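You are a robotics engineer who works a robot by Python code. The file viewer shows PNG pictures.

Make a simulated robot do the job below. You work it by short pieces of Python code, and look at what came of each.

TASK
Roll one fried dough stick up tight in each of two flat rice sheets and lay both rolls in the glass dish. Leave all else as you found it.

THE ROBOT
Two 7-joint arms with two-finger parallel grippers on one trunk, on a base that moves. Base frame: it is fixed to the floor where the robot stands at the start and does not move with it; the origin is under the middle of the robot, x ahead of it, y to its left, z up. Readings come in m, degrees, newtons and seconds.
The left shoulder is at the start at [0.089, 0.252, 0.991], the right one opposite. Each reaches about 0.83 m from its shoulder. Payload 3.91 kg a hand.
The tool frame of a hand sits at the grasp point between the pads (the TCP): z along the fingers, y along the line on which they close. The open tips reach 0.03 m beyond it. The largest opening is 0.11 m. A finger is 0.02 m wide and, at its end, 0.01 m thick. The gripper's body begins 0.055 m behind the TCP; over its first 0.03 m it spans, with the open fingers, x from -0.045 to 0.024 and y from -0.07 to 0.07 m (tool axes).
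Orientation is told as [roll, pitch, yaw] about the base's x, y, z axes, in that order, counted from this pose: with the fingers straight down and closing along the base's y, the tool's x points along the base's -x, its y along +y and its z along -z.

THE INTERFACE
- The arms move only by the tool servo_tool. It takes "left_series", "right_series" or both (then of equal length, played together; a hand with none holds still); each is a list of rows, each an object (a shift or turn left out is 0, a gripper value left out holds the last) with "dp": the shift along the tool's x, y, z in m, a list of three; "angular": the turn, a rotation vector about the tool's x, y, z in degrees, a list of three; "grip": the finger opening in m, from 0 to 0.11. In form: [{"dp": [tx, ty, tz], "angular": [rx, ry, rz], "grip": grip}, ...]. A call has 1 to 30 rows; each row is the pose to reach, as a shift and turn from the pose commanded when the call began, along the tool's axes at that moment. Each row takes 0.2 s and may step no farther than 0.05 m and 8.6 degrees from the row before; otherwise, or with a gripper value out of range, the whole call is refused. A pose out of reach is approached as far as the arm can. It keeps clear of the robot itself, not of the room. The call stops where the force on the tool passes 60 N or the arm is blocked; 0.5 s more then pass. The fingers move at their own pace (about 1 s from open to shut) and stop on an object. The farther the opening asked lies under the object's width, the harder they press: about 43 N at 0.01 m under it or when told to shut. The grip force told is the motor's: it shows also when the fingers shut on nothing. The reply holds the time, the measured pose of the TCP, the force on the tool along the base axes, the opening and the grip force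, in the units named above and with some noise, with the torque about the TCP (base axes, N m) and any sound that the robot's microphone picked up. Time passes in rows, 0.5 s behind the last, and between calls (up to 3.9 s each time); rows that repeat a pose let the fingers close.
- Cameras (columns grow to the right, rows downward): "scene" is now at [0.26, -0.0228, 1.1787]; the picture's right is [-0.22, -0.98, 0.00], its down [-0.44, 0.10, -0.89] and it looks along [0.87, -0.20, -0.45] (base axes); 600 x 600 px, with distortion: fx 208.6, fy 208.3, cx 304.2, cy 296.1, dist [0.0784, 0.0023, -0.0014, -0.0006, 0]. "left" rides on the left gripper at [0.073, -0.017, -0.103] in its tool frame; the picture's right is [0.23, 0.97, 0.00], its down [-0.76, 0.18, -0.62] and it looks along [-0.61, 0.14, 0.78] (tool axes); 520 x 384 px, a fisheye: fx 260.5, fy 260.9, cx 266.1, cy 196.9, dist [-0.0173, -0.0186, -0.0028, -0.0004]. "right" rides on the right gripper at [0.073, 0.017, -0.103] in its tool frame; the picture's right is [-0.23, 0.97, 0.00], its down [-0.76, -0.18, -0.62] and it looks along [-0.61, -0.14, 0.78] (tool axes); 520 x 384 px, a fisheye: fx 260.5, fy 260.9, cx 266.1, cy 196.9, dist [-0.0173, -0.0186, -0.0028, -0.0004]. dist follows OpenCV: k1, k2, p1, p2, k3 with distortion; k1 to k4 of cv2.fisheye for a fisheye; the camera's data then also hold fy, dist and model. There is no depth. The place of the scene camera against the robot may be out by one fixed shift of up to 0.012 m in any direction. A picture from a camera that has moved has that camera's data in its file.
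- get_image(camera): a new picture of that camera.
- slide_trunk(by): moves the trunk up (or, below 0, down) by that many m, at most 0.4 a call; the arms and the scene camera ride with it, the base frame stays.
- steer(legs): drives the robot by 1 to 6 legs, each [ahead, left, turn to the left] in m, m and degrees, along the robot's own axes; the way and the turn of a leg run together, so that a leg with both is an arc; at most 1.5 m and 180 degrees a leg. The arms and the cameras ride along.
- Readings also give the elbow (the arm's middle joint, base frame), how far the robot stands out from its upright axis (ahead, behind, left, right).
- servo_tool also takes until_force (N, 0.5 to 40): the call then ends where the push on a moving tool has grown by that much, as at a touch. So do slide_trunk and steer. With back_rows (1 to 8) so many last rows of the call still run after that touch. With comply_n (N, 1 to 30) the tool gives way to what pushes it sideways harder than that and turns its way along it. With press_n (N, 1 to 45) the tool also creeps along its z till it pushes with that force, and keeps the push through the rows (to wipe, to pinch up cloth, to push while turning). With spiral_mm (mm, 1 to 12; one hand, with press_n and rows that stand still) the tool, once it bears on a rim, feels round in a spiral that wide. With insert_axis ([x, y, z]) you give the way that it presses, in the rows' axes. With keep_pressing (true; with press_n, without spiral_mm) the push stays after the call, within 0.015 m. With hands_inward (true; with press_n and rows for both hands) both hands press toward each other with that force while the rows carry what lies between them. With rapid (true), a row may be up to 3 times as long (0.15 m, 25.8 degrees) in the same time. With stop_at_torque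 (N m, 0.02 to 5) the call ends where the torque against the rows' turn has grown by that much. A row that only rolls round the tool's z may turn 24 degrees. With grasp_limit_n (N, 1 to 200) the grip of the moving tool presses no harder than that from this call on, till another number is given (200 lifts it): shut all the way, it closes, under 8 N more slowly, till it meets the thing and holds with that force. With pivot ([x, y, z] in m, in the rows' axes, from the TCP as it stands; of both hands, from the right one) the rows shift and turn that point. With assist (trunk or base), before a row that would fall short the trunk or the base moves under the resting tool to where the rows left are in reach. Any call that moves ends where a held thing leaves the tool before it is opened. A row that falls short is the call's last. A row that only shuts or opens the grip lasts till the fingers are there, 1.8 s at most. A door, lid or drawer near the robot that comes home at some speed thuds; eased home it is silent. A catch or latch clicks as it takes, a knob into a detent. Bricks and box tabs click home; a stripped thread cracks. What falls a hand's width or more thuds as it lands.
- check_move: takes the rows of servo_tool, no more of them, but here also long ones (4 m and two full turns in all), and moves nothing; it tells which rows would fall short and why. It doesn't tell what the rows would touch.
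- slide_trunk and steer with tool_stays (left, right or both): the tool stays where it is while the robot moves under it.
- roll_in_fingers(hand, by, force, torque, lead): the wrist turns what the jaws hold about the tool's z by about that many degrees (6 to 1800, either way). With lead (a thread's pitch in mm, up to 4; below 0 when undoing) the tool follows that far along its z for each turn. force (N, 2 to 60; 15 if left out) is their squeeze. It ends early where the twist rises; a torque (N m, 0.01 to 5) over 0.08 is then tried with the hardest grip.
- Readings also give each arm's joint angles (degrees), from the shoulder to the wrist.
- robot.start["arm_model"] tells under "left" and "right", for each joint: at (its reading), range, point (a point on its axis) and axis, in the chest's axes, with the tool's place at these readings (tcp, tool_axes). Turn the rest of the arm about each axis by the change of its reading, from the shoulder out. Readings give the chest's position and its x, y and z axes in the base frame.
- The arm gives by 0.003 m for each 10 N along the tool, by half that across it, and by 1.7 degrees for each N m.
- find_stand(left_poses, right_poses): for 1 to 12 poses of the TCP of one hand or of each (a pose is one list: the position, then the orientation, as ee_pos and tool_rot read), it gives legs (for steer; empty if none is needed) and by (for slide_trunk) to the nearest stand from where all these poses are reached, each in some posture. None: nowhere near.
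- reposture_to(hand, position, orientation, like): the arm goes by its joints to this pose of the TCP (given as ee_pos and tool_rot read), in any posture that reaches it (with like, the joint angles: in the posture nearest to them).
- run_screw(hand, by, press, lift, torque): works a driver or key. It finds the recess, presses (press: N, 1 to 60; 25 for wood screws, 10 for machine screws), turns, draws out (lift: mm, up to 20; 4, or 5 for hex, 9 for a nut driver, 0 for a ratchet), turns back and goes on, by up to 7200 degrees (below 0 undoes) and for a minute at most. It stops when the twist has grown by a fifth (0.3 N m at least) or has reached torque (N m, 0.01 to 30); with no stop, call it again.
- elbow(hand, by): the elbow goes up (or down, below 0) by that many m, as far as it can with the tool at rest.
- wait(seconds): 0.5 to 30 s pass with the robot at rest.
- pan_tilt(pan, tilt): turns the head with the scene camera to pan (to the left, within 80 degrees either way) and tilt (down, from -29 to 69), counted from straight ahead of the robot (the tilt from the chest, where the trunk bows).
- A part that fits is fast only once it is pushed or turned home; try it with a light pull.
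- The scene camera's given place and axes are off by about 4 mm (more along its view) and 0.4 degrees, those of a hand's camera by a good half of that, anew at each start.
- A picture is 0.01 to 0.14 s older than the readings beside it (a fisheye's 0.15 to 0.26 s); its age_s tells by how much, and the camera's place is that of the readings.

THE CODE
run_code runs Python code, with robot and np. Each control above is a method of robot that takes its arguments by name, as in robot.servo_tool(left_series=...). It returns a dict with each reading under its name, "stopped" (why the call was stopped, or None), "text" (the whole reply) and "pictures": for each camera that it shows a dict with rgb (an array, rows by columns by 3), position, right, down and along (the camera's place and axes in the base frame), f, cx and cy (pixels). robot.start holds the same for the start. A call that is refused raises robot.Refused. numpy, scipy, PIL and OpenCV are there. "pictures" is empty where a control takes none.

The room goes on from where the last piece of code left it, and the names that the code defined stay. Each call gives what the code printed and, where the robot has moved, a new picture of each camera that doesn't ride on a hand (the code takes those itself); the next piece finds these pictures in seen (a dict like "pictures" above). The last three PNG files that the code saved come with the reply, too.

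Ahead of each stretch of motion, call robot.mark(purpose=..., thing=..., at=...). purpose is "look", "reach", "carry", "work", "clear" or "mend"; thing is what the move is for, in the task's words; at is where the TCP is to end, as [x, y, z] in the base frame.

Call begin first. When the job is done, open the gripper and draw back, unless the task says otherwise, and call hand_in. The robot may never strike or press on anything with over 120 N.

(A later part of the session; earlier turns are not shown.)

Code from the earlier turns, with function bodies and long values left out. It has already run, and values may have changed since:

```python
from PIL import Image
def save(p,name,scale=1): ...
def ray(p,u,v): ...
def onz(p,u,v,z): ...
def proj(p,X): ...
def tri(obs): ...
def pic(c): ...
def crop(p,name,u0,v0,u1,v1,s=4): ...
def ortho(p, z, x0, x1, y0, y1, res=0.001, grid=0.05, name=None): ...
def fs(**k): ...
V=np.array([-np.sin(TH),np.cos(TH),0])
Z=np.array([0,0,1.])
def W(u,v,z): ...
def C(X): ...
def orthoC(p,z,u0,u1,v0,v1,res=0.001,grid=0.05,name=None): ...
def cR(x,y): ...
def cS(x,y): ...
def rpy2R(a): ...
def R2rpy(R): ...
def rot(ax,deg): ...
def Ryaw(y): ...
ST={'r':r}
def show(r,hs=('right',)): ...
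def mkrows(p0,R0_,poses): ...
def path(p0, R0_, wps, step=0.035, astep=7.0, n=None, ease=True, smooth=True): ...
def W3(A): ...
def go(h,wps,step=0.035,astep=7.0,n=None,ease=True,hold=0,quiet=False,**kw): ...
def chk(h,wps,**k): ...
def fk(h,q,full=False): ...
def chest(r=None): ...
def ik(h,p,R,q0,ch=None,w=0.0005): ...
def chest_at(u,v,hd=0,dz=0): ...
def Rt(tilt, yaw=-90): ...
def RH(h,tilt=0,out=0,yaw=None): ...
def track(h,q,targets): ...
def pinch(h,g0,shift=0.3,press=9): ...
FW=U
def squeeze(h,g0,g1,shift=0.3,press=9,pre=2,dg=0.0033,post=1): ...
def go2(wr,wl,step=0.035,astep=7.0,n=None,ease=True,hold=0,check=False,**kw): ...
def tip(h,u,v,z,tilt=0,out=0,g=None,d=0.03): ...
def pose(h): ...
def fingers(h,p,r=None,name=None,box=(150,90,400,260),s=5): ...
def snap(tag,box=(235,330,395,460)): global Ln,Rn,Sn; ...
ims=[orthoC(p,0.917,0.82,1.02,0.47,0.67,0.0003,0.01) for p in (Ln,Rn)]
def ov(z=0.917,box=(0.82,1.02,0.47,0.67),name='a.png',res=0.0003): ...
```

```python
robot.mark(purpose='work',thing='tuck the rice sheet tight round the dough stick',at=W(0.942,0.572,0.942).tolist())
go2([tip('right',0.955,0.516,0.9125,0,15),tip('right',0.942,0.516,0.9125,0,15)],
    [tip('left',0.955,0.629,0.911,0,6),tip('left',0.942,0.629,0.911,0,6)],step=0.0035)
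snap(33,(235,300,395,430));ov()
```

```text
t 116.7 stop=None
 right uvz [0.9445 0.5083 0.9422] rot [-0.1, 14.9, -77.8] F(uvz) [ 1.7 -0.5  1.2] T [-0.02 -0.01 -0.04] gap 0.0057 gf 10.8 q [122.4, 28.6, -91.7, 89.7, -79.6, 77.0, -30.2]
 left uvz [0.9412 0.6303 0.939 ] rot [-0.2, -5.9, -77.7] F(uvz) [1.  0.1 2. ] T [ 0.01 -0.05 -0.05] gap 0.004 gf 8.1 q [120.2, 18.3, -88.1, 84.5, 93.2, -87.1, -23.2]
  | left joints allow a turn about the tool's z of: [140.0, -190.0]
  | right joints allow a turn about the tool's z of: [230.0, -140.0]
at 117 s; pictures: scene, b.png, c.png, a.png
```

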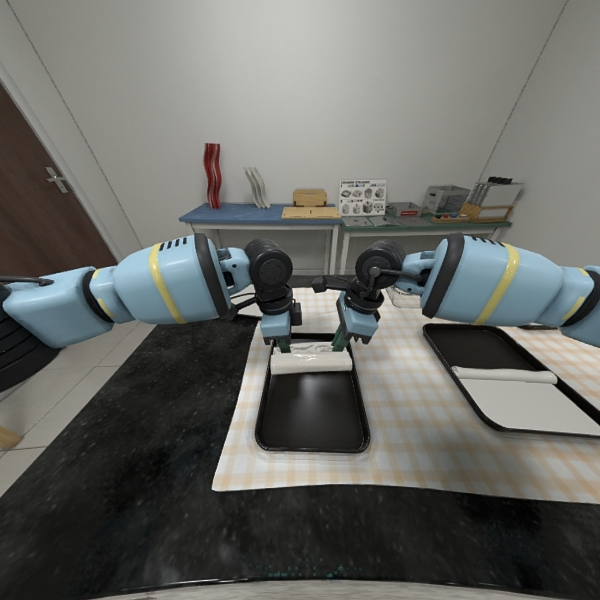

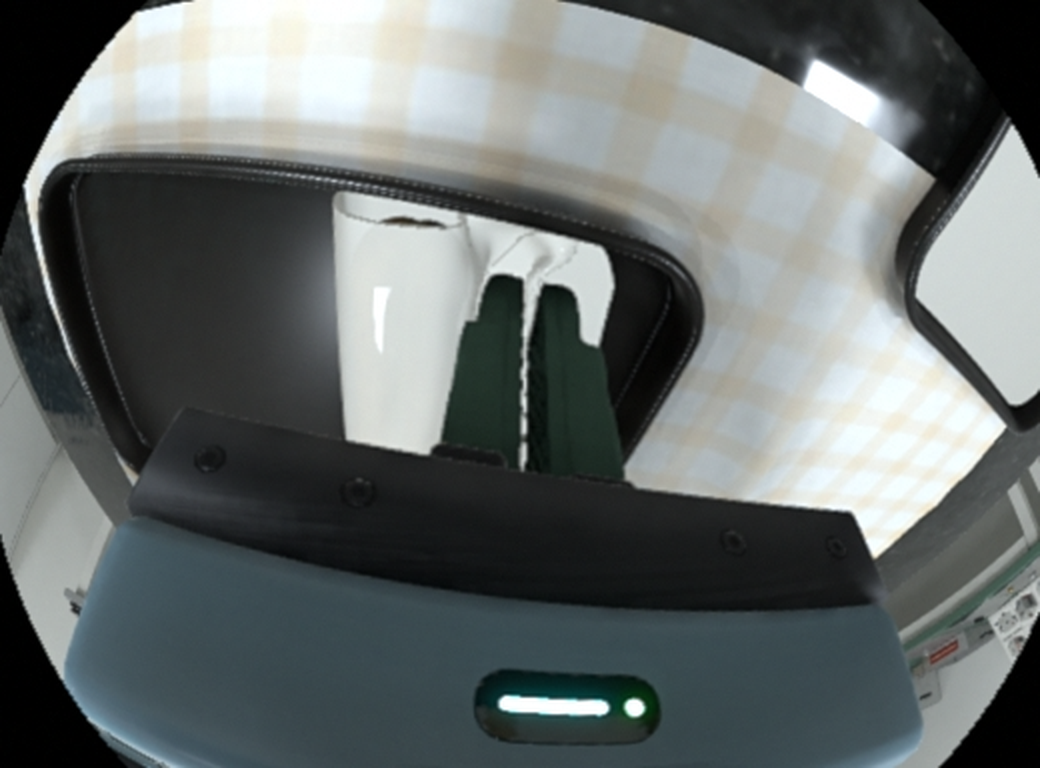

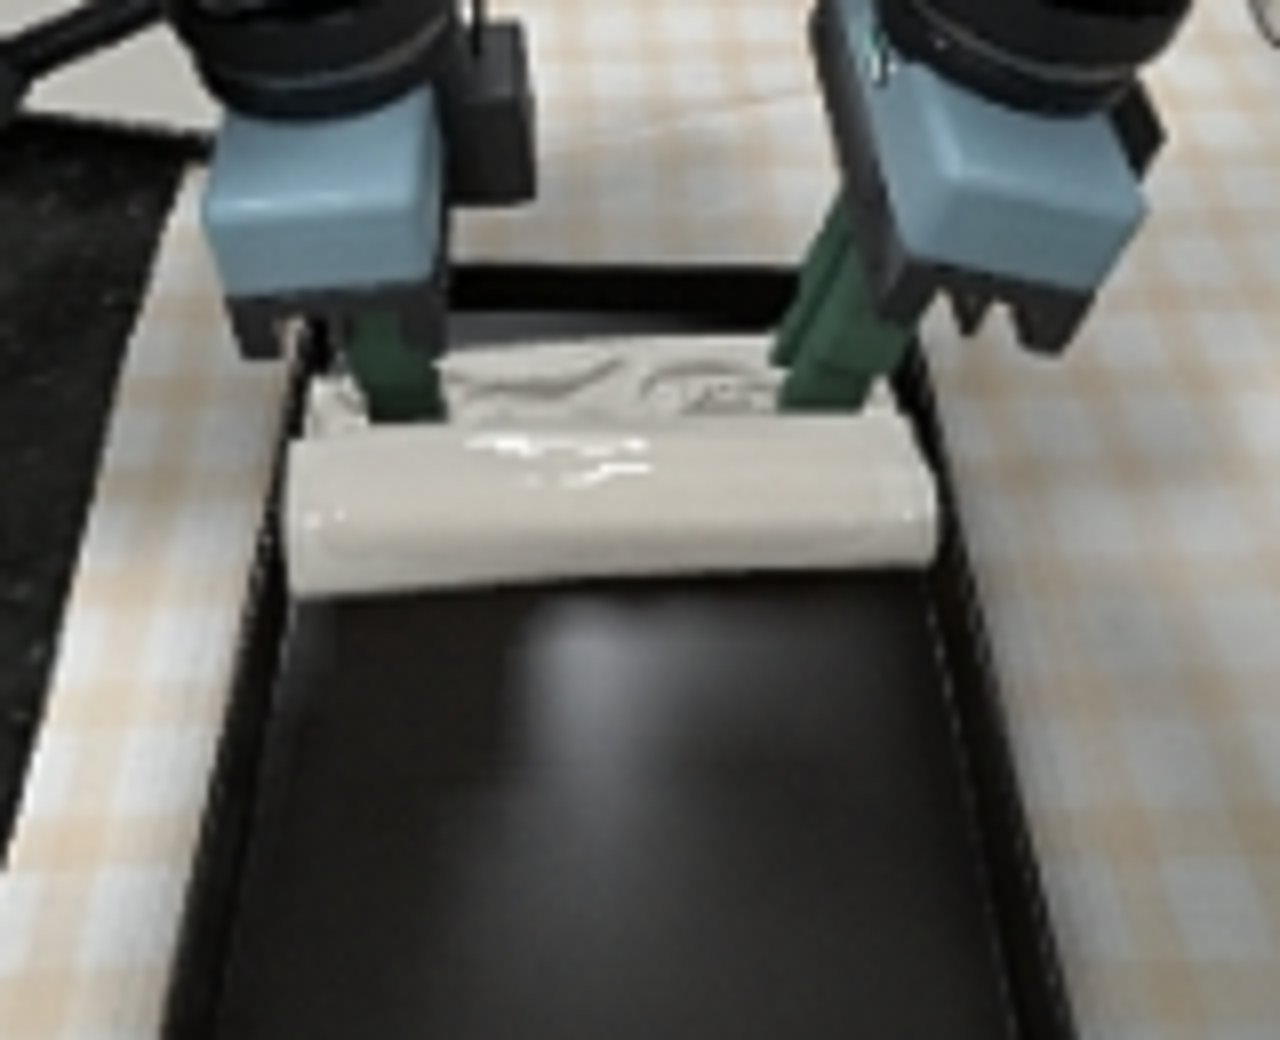

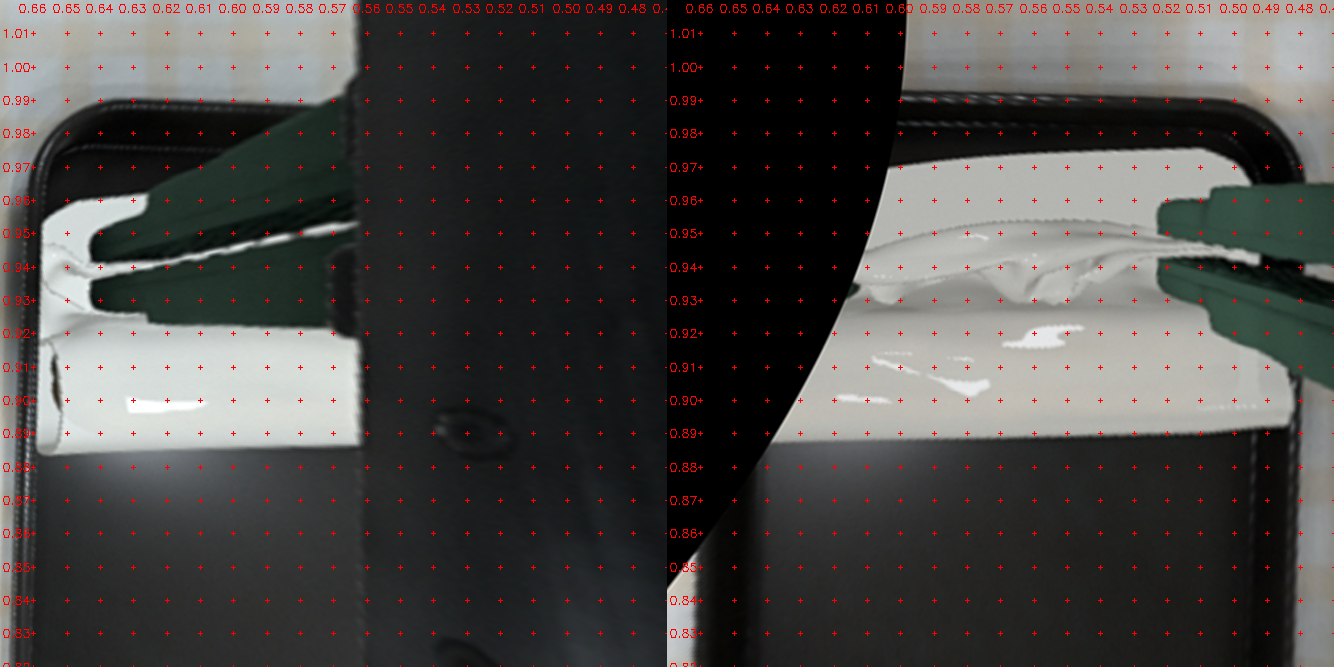

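```python
def series2(fr,fl,**kw):
    ser={}
    if fr: ser['right_series']=mkrows(*pose('right'),fr)
    if fl: ser['left_series']=mkrows(*pose('left'),fl)
    r=robot.servo_tool(**ser,**kw);ST['r']=r;show(r,('right','left'));return r
def seg(a,wps,n): return path(a[0],a[1],wps,n=n,ease=False)
robot.mark(purpose='reach',thing='top of the roll, to roll it on',at=W(0.90,0.572,0.965).tolist())
fr=[tip('right',0.946,0.516,0.914,0,15,0.011),tip('right',0.949,0.516,0.9145,0,15,0.018),tip('right',0.951,0.516,0.917,0,15,0.02),tip('right',0.952,0.516,0.924,0,15,0.02)]
fl=[tip('left',0.943,0.628,0.912,0,6,0.011),tip('left',0.946,0.628,0.913,0,6,0.018),tip('left',0.948,0.628,0.916,0,6,0.02),tip('left',0.949,0.628,0.924,0,6,0.02)]
fr+=seg(fr[-1],[tip('right',0.945,0.52,0.945,0,17,0.02),tip('right',0.918,0.528,0.951,0,21,0.011),tip('right',0.900,0.532,0.945,0,22,0.011)],9)
fl+=seg(fl[-1],[tip('left',0.942,0.625,0.945,0,8,0.02),tip('left',0.914,0.62,0.951,0,11,0.011),tip('left',0.896,0.617,0.944,0,12,0.011)],9)
series2(fr,fl)
snap(34,(235,300,395,430));ov(name='d.png')
```

```text
t 119.7 stop=None
 right uvz [0.8986 0.5206 0.9732] rot [-0.1, 21.9, -78.0] F(uvz) [ 0.3 -0.2  0.5] T [ 0.    0.   -0.04] gap 0.0114 gf 0.0 q [122.3, 33.9, -88.1, 101.4, -77.6, 73.1, -23.8]
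 left uvz [0.8972 0.6236 0.9729] rot [0.0, -12.0, -77.7] F(uvz) [0.4 1.2 0.1] T [ 0.03  0.   -0.02] gap 0.0107 gf 0.1 q [119.7, 23.4, -83.1, 96.8, 95.0, -85.5, -15.7]
  | left joints allow a turn about the tool's z of: [150.0, -190.0]
  | right joints allow a turn about the tool's z of: [230.0, -150.0]
at 120 s; pictures: scene, b.png, c.png, d.png
```

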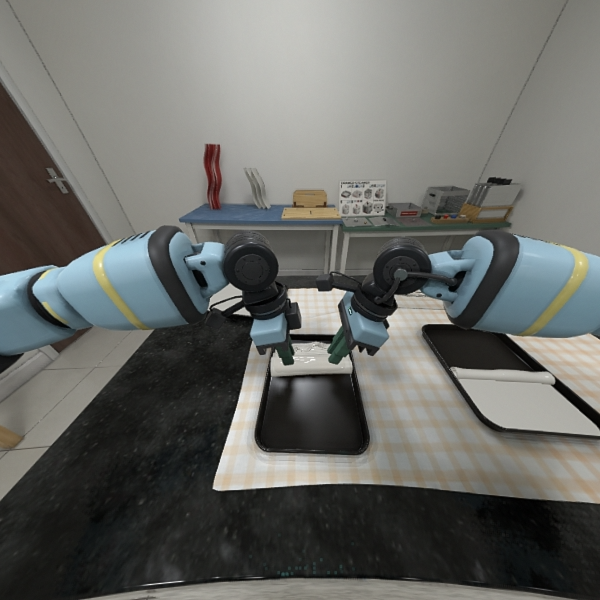

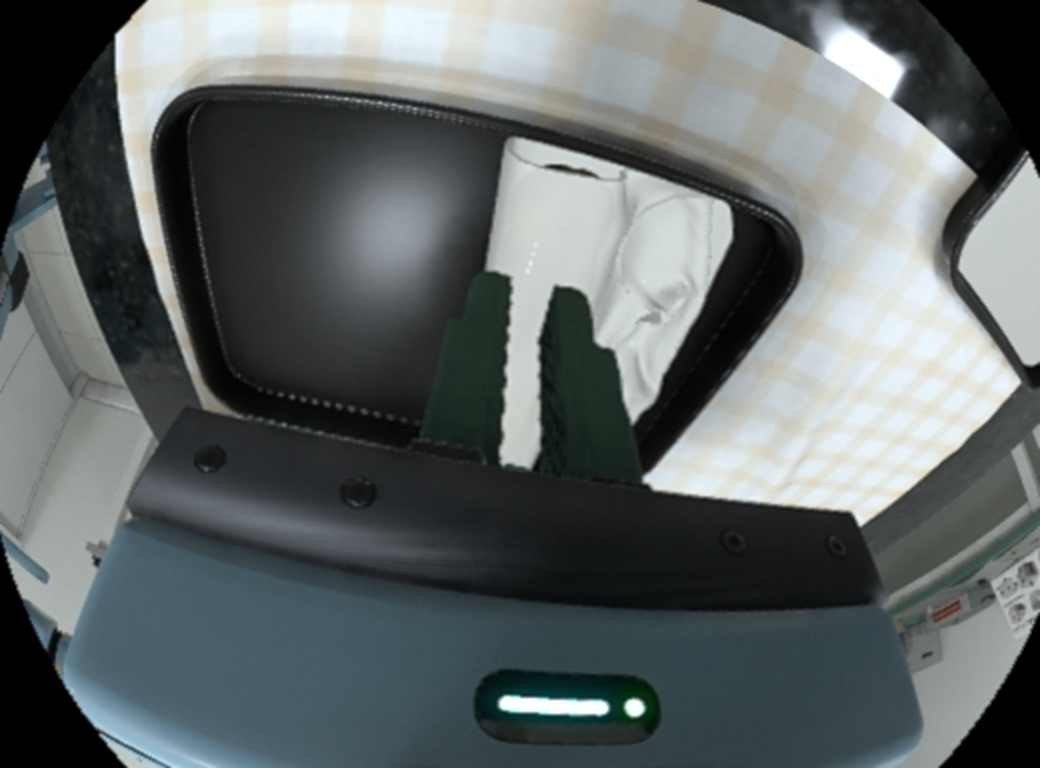

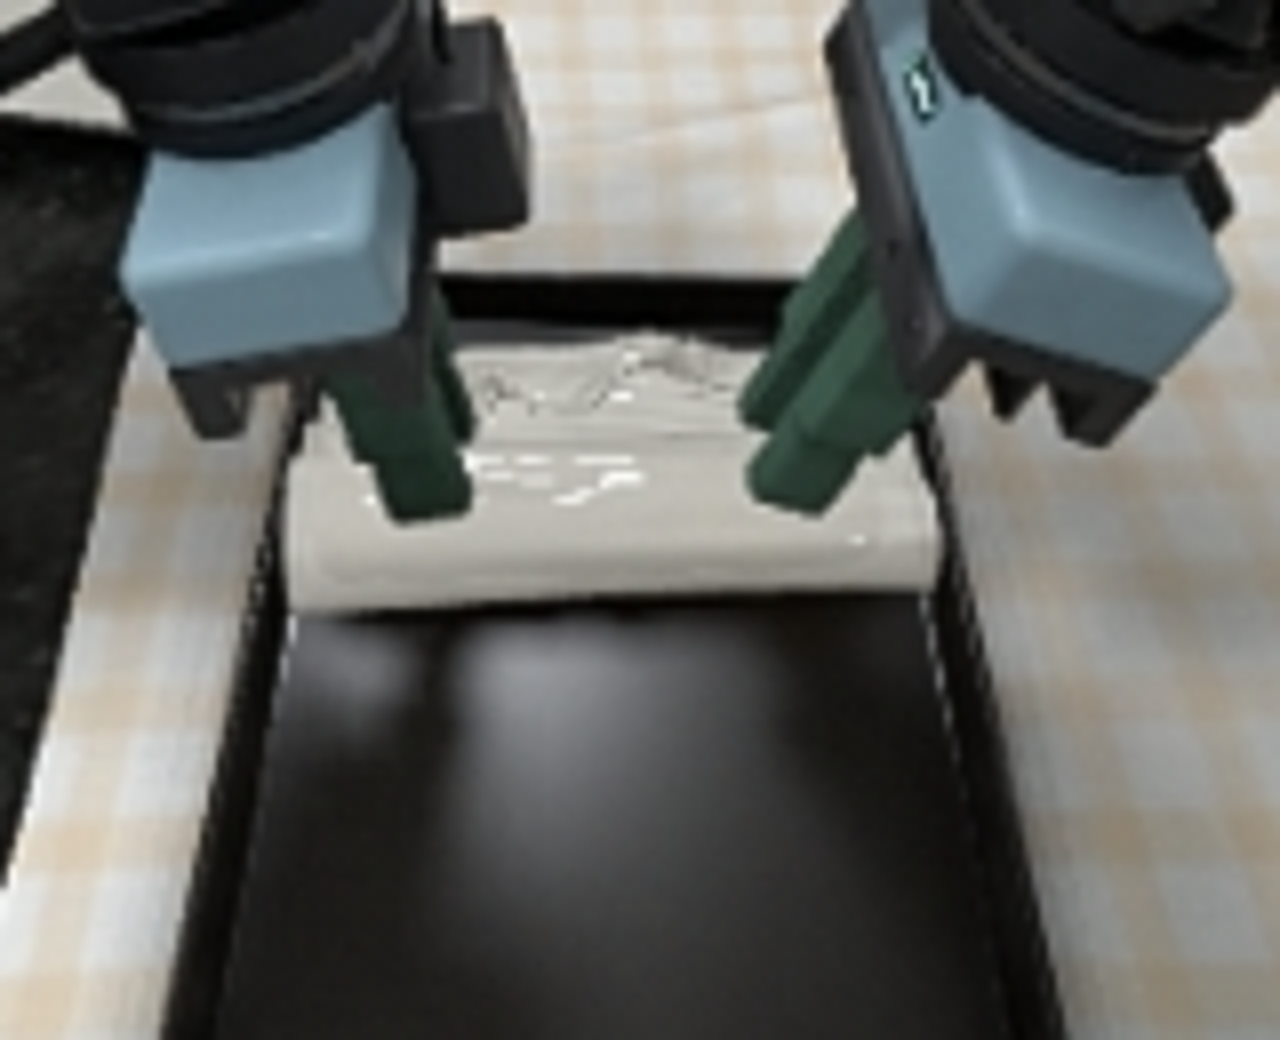

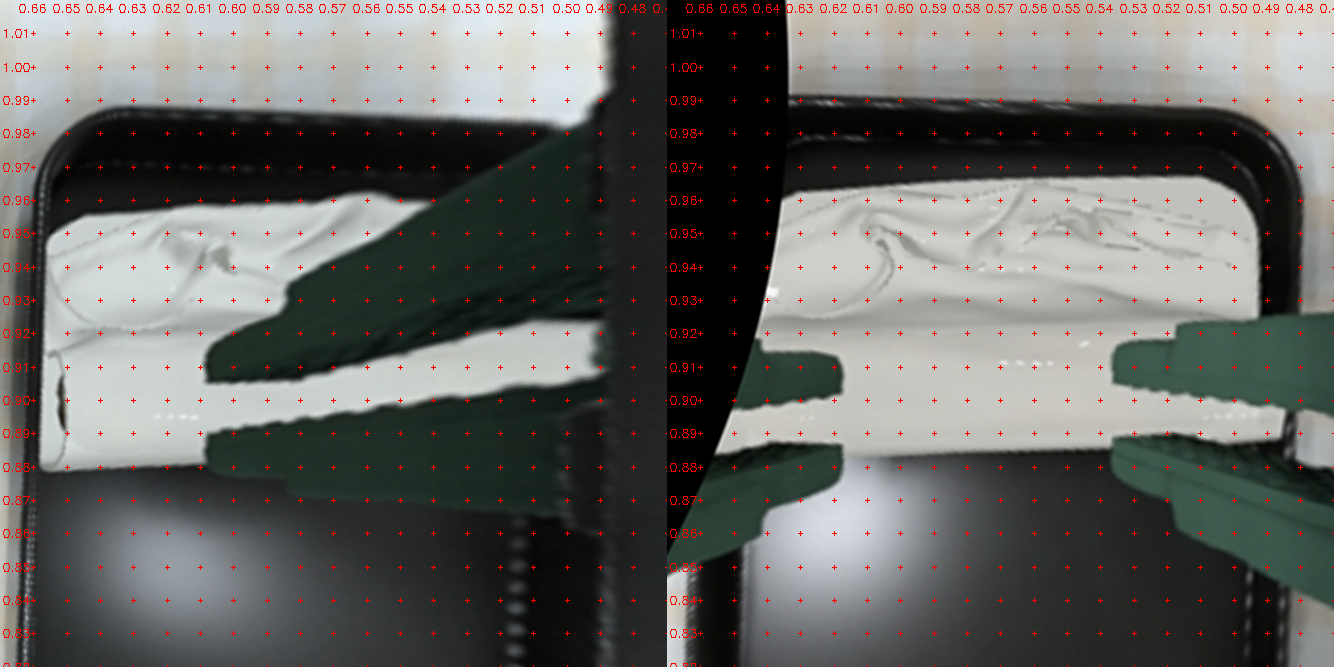

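```python
robot.mark(purpose='work',thing='roll back until the edge of the rice sheet lies at the stick',at=W(0.86,0.572,0.965).tolist())
go2([tip('right',0.915,0.532,0.942,0,22),tip('right',0.918,0.532,0.935,0,22)],[tip('left',0.911,0.617,0.941,0,12),tip('left',0.914,0.617,0.9335,0,12)],step=0.007)
def stroke(dr,dl,dz=0.0,press=2.5,step=0.002,pre=2):
    n=int(np.ceil(max(abs(dr),abs(dl))/step));out=[]
    for h,d in (('right',dr),('left',dl)):
        p0,R0_=pose(h);out.append([(p0,R0_)]*pre+[(p0+FW*d*k/n+Z*dz*k/n,R0_) for k in range(1,n+1)])
    return series2(out[0],out[1],press_n=press)
stroke(-0.028,-0.026)
snap(35,(235,300,395,430));ov(name='d.png')
```

```text
t 121.0 stop=None
 right uvz [0.9186 0.5211 0.9625] rot [0.3, 21.9, -77.6] F(uvz) [ 1.   0.4 -0.1] T [-0.   -0.02  0.01] gap 0.0114 gf 0.0 q [121.0, 32.3, -88.3, 97.0, -78.3, 72.8, -27.1]
 left uvz [0.9124 0.623  0.9641] rot [-0.1, -11.9, -77.7] F(uvz) [ 0.6 -0.5  0.1] T [-0.01  0.02 -0.06] gap 0.0107 gf 0.2 q [118.7, 22.3, -83.4, 92.9, 94.1, -85.2, -18.7]
  | left joints allow a turn about the tool's z of: [150.0, -190.0]
  | right joints allow a turn about the tool's z of: [230.0, -140.0]
t 124.7 stop=None
 right uvz [0.8913 0.5224 0.9606] rot [0.4, 22.1, -77.7] F(uvz) [ 0.9 -0.4  1.3] T [-0.   -0.01 -0.04] gap 0.0113 gf 0.0 q [120.9, 34.6, -88.4, 103.9, -79.9, 71.7, -22.3]
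 left uvz [0.8883 0.623  0.961 ] rot [0.0, -12.0, -77.7] F(uvz) [ 1.2 -1.2  2.8] T [-0.   -0.07  0.05] gap 0.0107 gf 0.1 q [118.1, 23.9, -83.2, 99.2, 93.3, -84.8, -14.0]
  | left joints allow a turn about the tool's z of: [150.0, -220.0]
  | right joints allow a turn about the tool's z of: [230.0, -150.0]
at 125 s; pictures: scene, b.png, c.png, d.png
```

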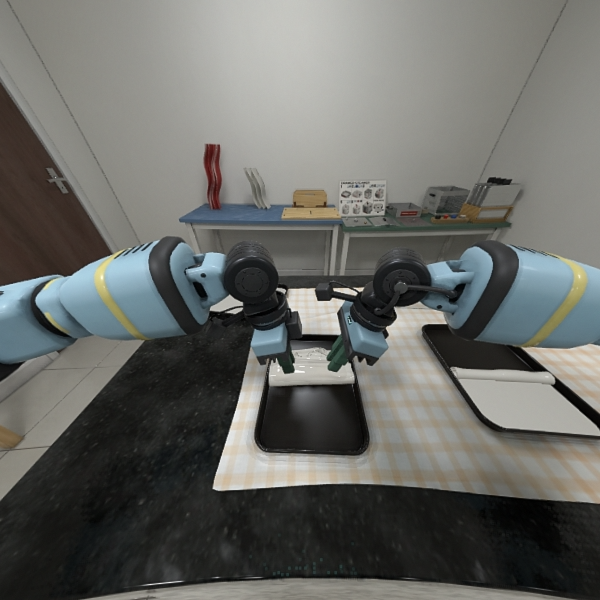

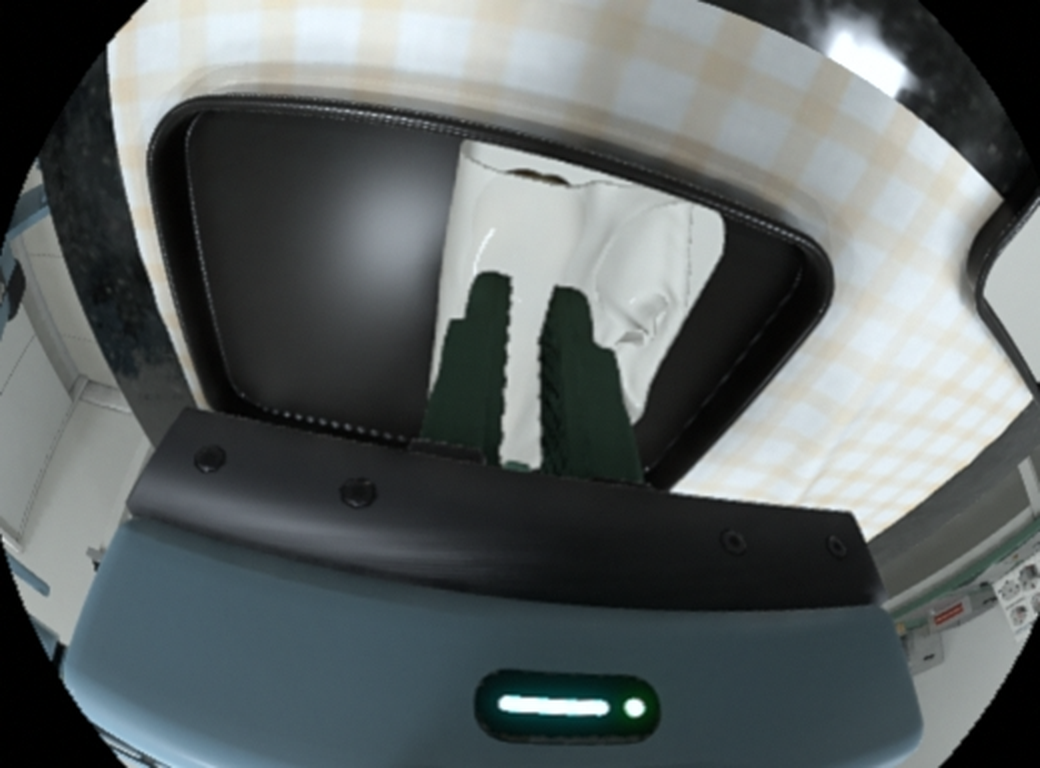

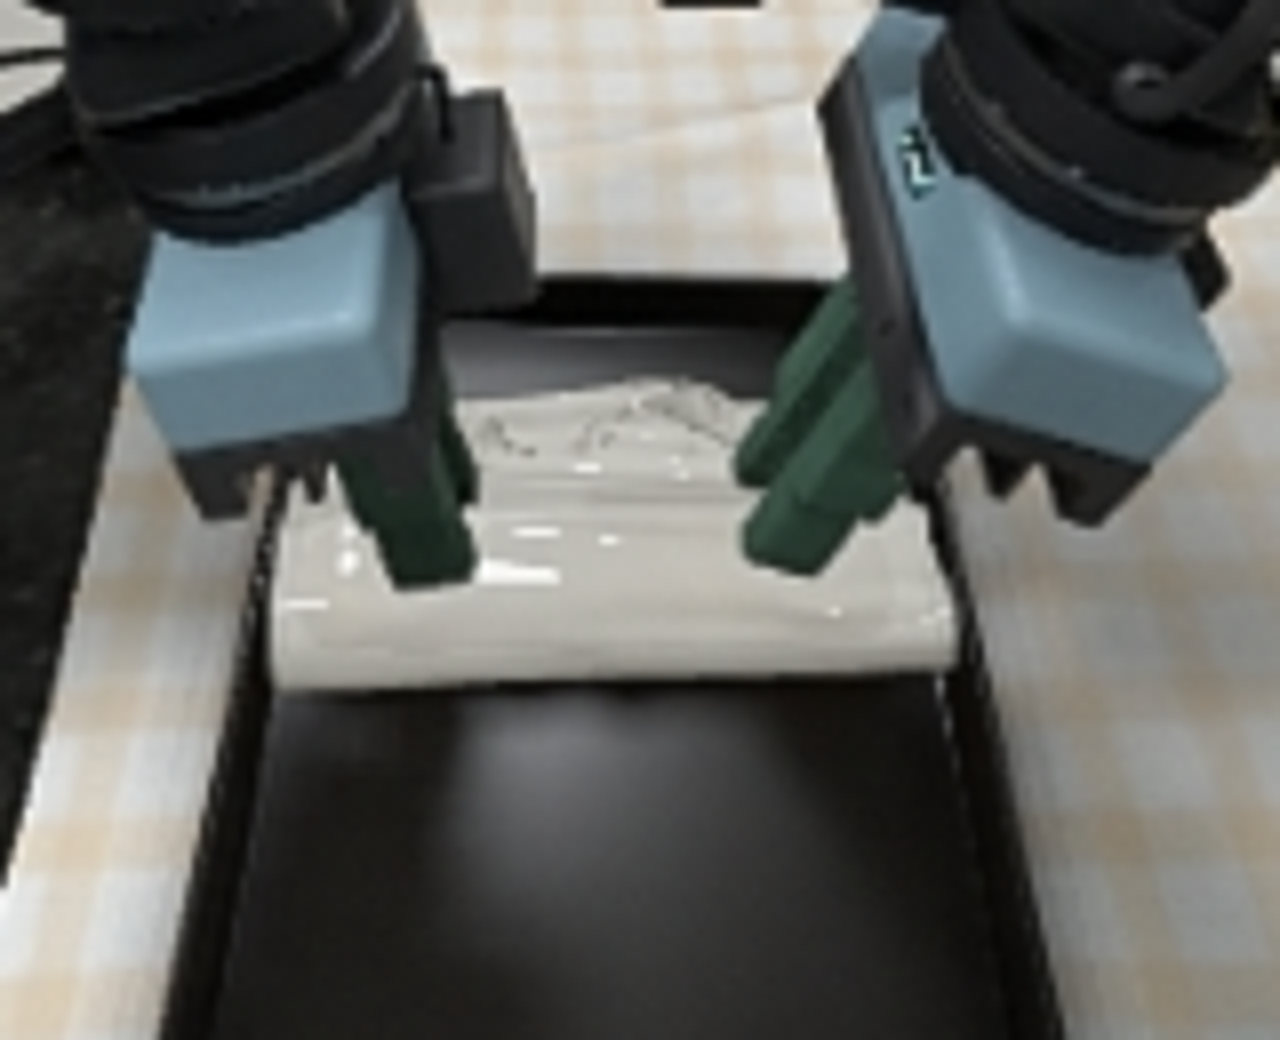

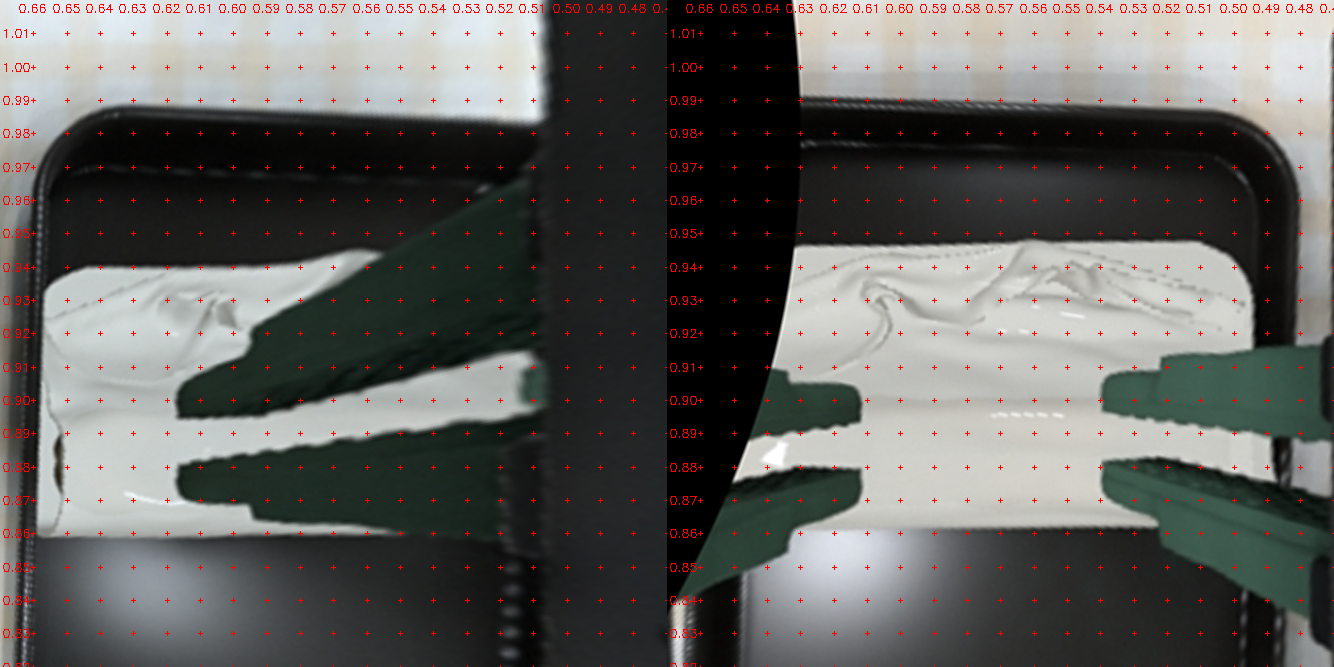

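```python
HV={'right':(0.521,16),'left':(0.627,7)}
def rp(h,u,z,tilt,g=None,d=0.002):
    v,out=HV[h];R=RH(h,tilt,out,-90);rad=rot(V,tilt)@(-Z)
    return (W(u,v,z)+rad*d-0.03*R[:,2],R,g)
robot.mark(purpose='reach',thing='the roll, to turn it in the fingers',at=W(0.888,0.574,0.946).tolist())
ser=[]
for h in ('right','left'):
    p0,R0_=pose(h)
    f=[(p0+Z*0.005,R0_,0.011),(p0+Z*0.009,R0_,0.046)]
    f+=seg(f[-1],[rp(h,0.883,0.9185,10,0.046,-0.024)],5)
    f+=seg(f[-1],[rp(h,0.883,0.9185,10,0.046,0.002)],5)
    ser.append(f)
series2(*ser,grasp_limit_n=200)
snap(36,(235,300,395,430))
r=robot.servo_tool(right_series=[{'grip':0.018}],left_series=[{'grip':0.018}],grasp_limit_n=6);ST['r']=r;show(r,('right','left'))
snap(37,(235,300,395,430))
```

```text
t 127.5 stop=None
 right uvz [0.887  0.5136 0.9424] rot [-10.4, 15.5, -80.5] F(uvz) [ 0.5 -0.6  0.6] T [ 0.01 -0.03  0.01] gap 0.0464 gf 0.1 q [120.0, 30.7, -89.5, 96.0, -73.1, 80.9, -25.2]
 left uvz [0.8871 0.6318 0.9459] rot [-10.2, -7.1, -76.5] F(uvz) [ 0.6 -0.6  0.1] T [ 0.02 -0.02 -0.05] gap 0.0457 gf 0.1 q [116.6, 20.5, -83.6, 90.6, 99.8, -92.2, -18.1]
  | left joints allow a turn about the tool's z of: [150.0, -220.0]
  | right joints allow a turn about the tool's z of: [230.0, -150.0]
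t 128.4 stop=None
 right uvz [0.8874 0.5134 0.9422] rot [-10.3, 15.5, -80.5] F(uvz) [0.4 0.2 0.2] T [-0.02 -0.01  0.01] gap 0.0386 gf 7.3 q [120.0, 30.7, -89.5, 96.0, -73.2, 80.9, -25.2]
 left uvz [0.8874 0.6317 0.9458] rot [-10.2, -7.1, -76.5] F(uvz) [-0.3 -0.  -0.4] T [-0.02  0.   -0.01] gap 0.0385 gf 7.2 q [116.6, 20.5, -83.6, 90.5, 99.8, -92.2, -18.2]
  | left joints allow a turn about the tool's z of: [150.0, -220.0]
  | right joints allow a turn about the tool's z of: [230.0, -150.0]
at 128 s; pictures: scene, a.png, b.png, c.png
```

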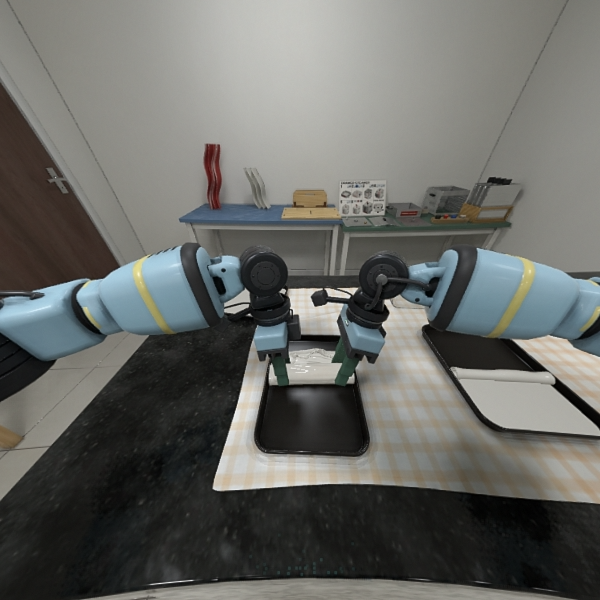

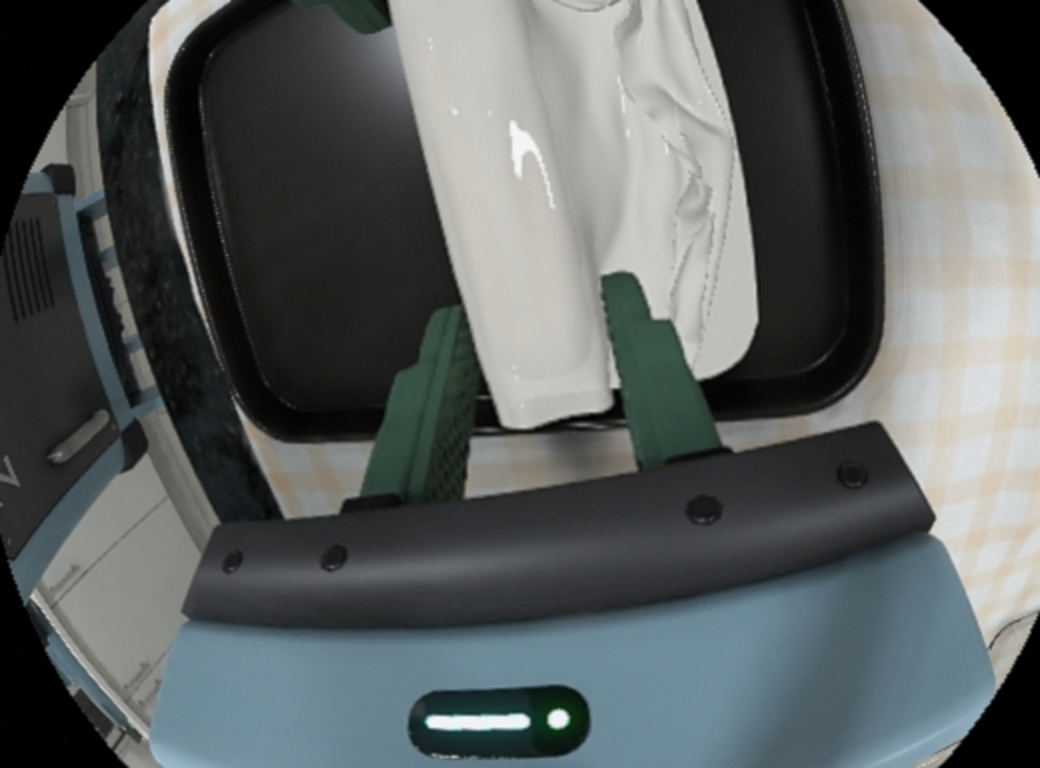

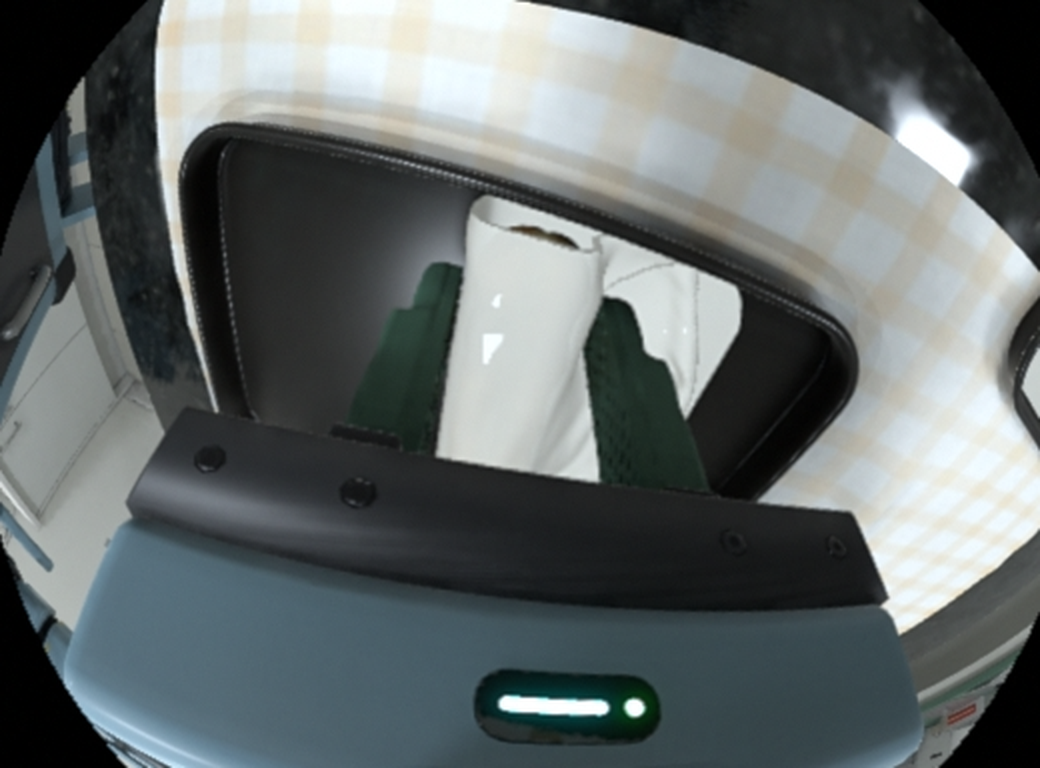

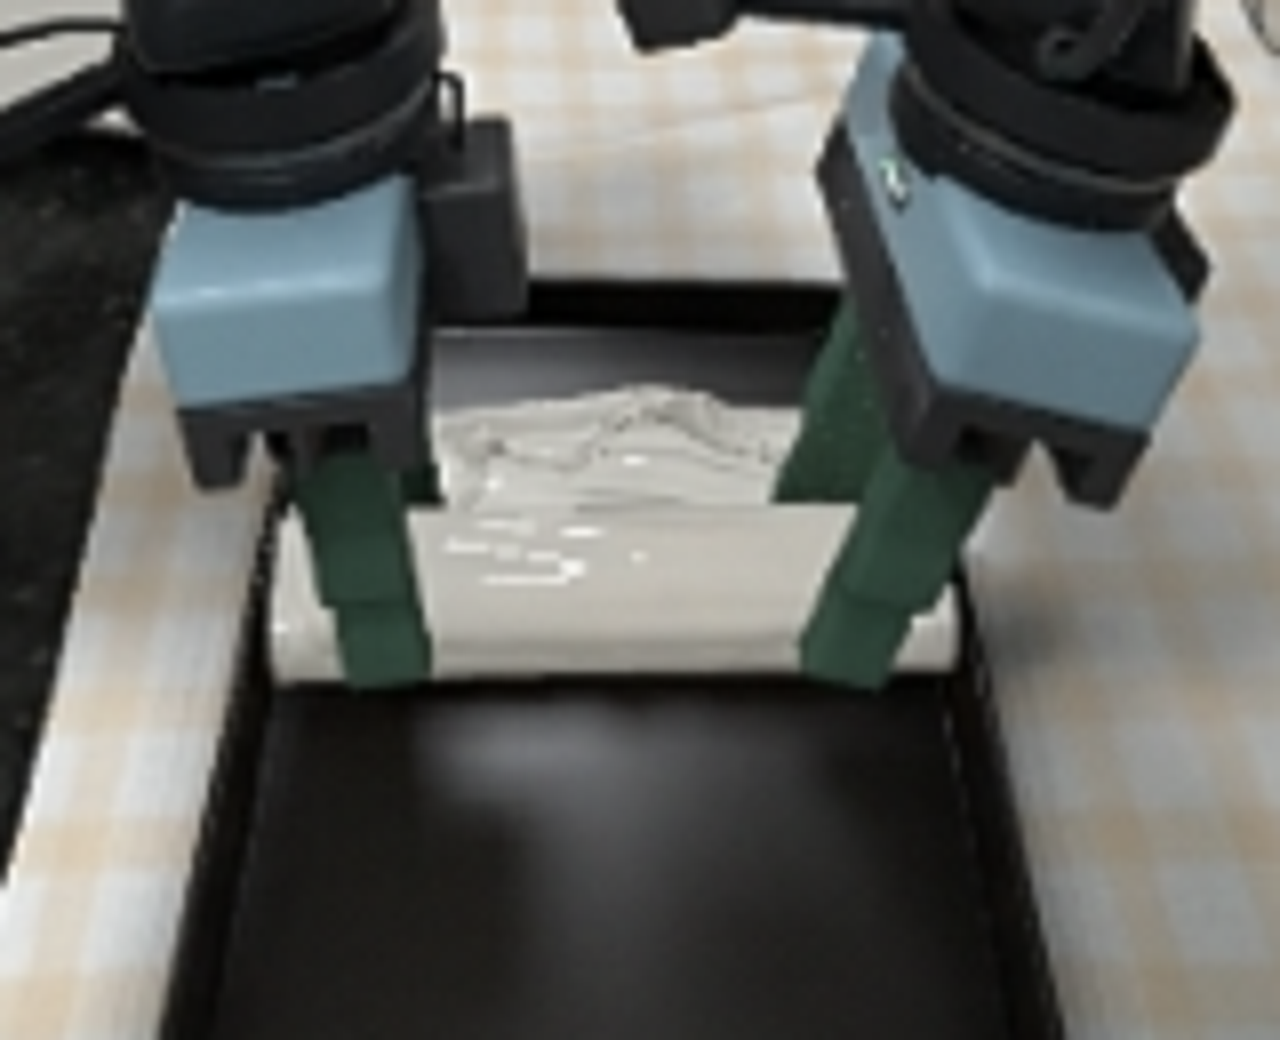

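```python
AX={'v':V}
def turn_poses(h,c0,c1,dth,n,zfirst=True):
    p0,R0_=pose(h);out=[]
    for k in range(1,n+1):
        t=k/n;t=t-0.3*np.sin(2*np.pi*t)/(2*np.pi)
        Rk=rot(V,dth*t) if abs(dth)>1e-9 else np.eye(3)
        tz=min(1,t*1.6) if zfirst else t
        a=W(c0[0],0,c0[1]);b=W(c0[0]+(c1[0]-c0[0])*t,0,c0[1]+(c1[1]-c0[1])*tz)
        out.append((b+Rk@(p0-a),Rk@R0_))
    return out
def chk2(fr,fl):
    ser={}
    if fr: ser['right_series']=mkrows(*pose('right'),fr)
    if fl: ser['left_series']=mkrows(*pose('left'),fl)
    t=robot.check_move(**ser)['text'];print(t);return 'every row is in reach' in t
robot.mark(purpose='work',thing='turn the roll back so that the sheet edge meets the stick',at=W(0.843,0.574,0.948).tolist())
fr,fl=[turn_poses(h,(0.883,0.9175),(0.863,0.930),-60,13) for h in ('right','left')]
if chk2(fr,fl):
    series2(fr,fl);snap(38,(235,300,395,430));ov(0.91,(0.79,0.99,0.47,0.67),name='d.png')
```

```text
every row is in reach
t 131.5 stop=None
 right uvz [0.8432 0.5116 0.9462] rot [51.1, 10.3, -65.6] F(uvz) [-0.7  0.2 -0.7] T [-0.06  0.02  0.04] gap 0.0386 gf 7.8 q [120.6, 38.3, -101.7, 140.9, -150.0, 79.1, 14.2]
 left uvz [0.8399 0.6293 0.9476] rot [50.2, -4.9, -83.4] F(uvz) [ 0.8 -0.2  0.7] T [-0.01  0.    0.04] gap 0.0387 gf 6.3 q [122.0, 22.7, -101.1, 135.0, 36.0, -94.5, 21.7]
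  | left joints allow a turn about the tool's z of: [240.0, -240.0]
  | right joints allow a turn about the tool's z of: [200.0, -240.0]
at 131 s; pictures: scene, b.png, c.png, d.png
```

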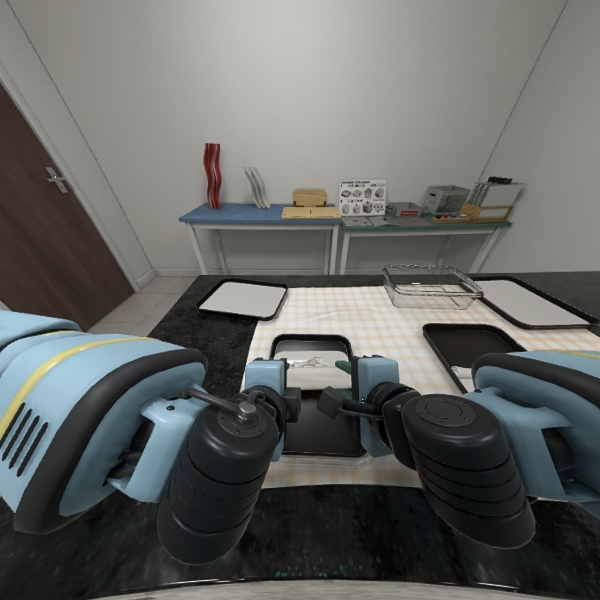

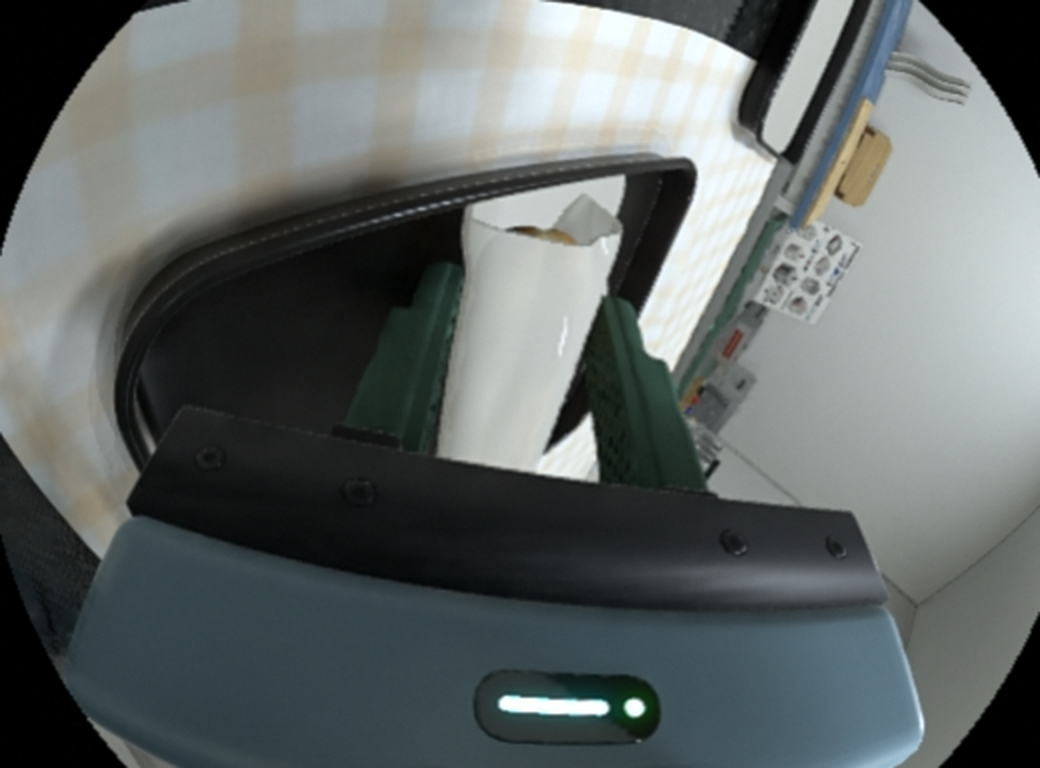

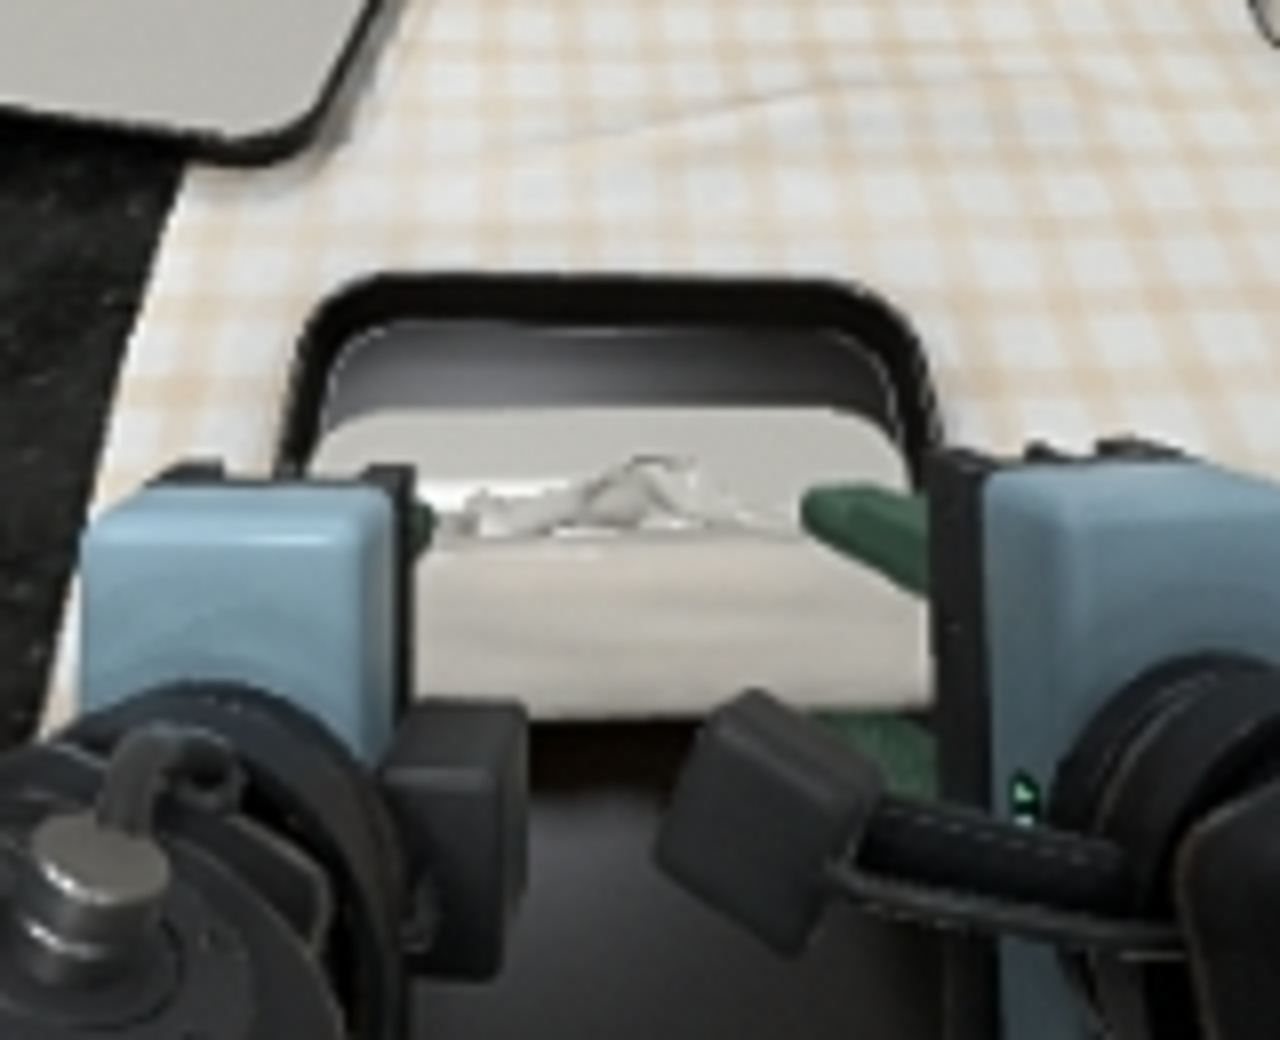

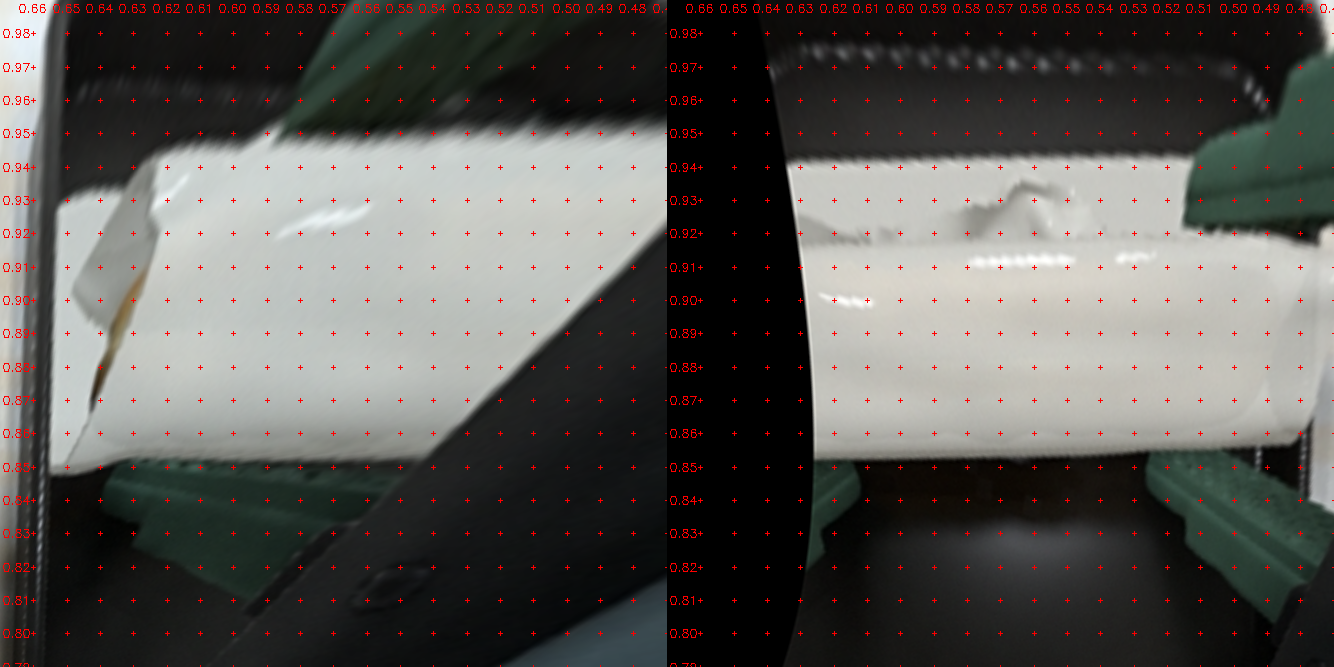

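```python
save(Rn,'a.png',2);crop(Ln,'b.png',200,70,360,160,8);crop(Sn,'c.png',275,345,350,395,16)
```

```text
at 131 s; pictures: a.png, b.png, c.png
```

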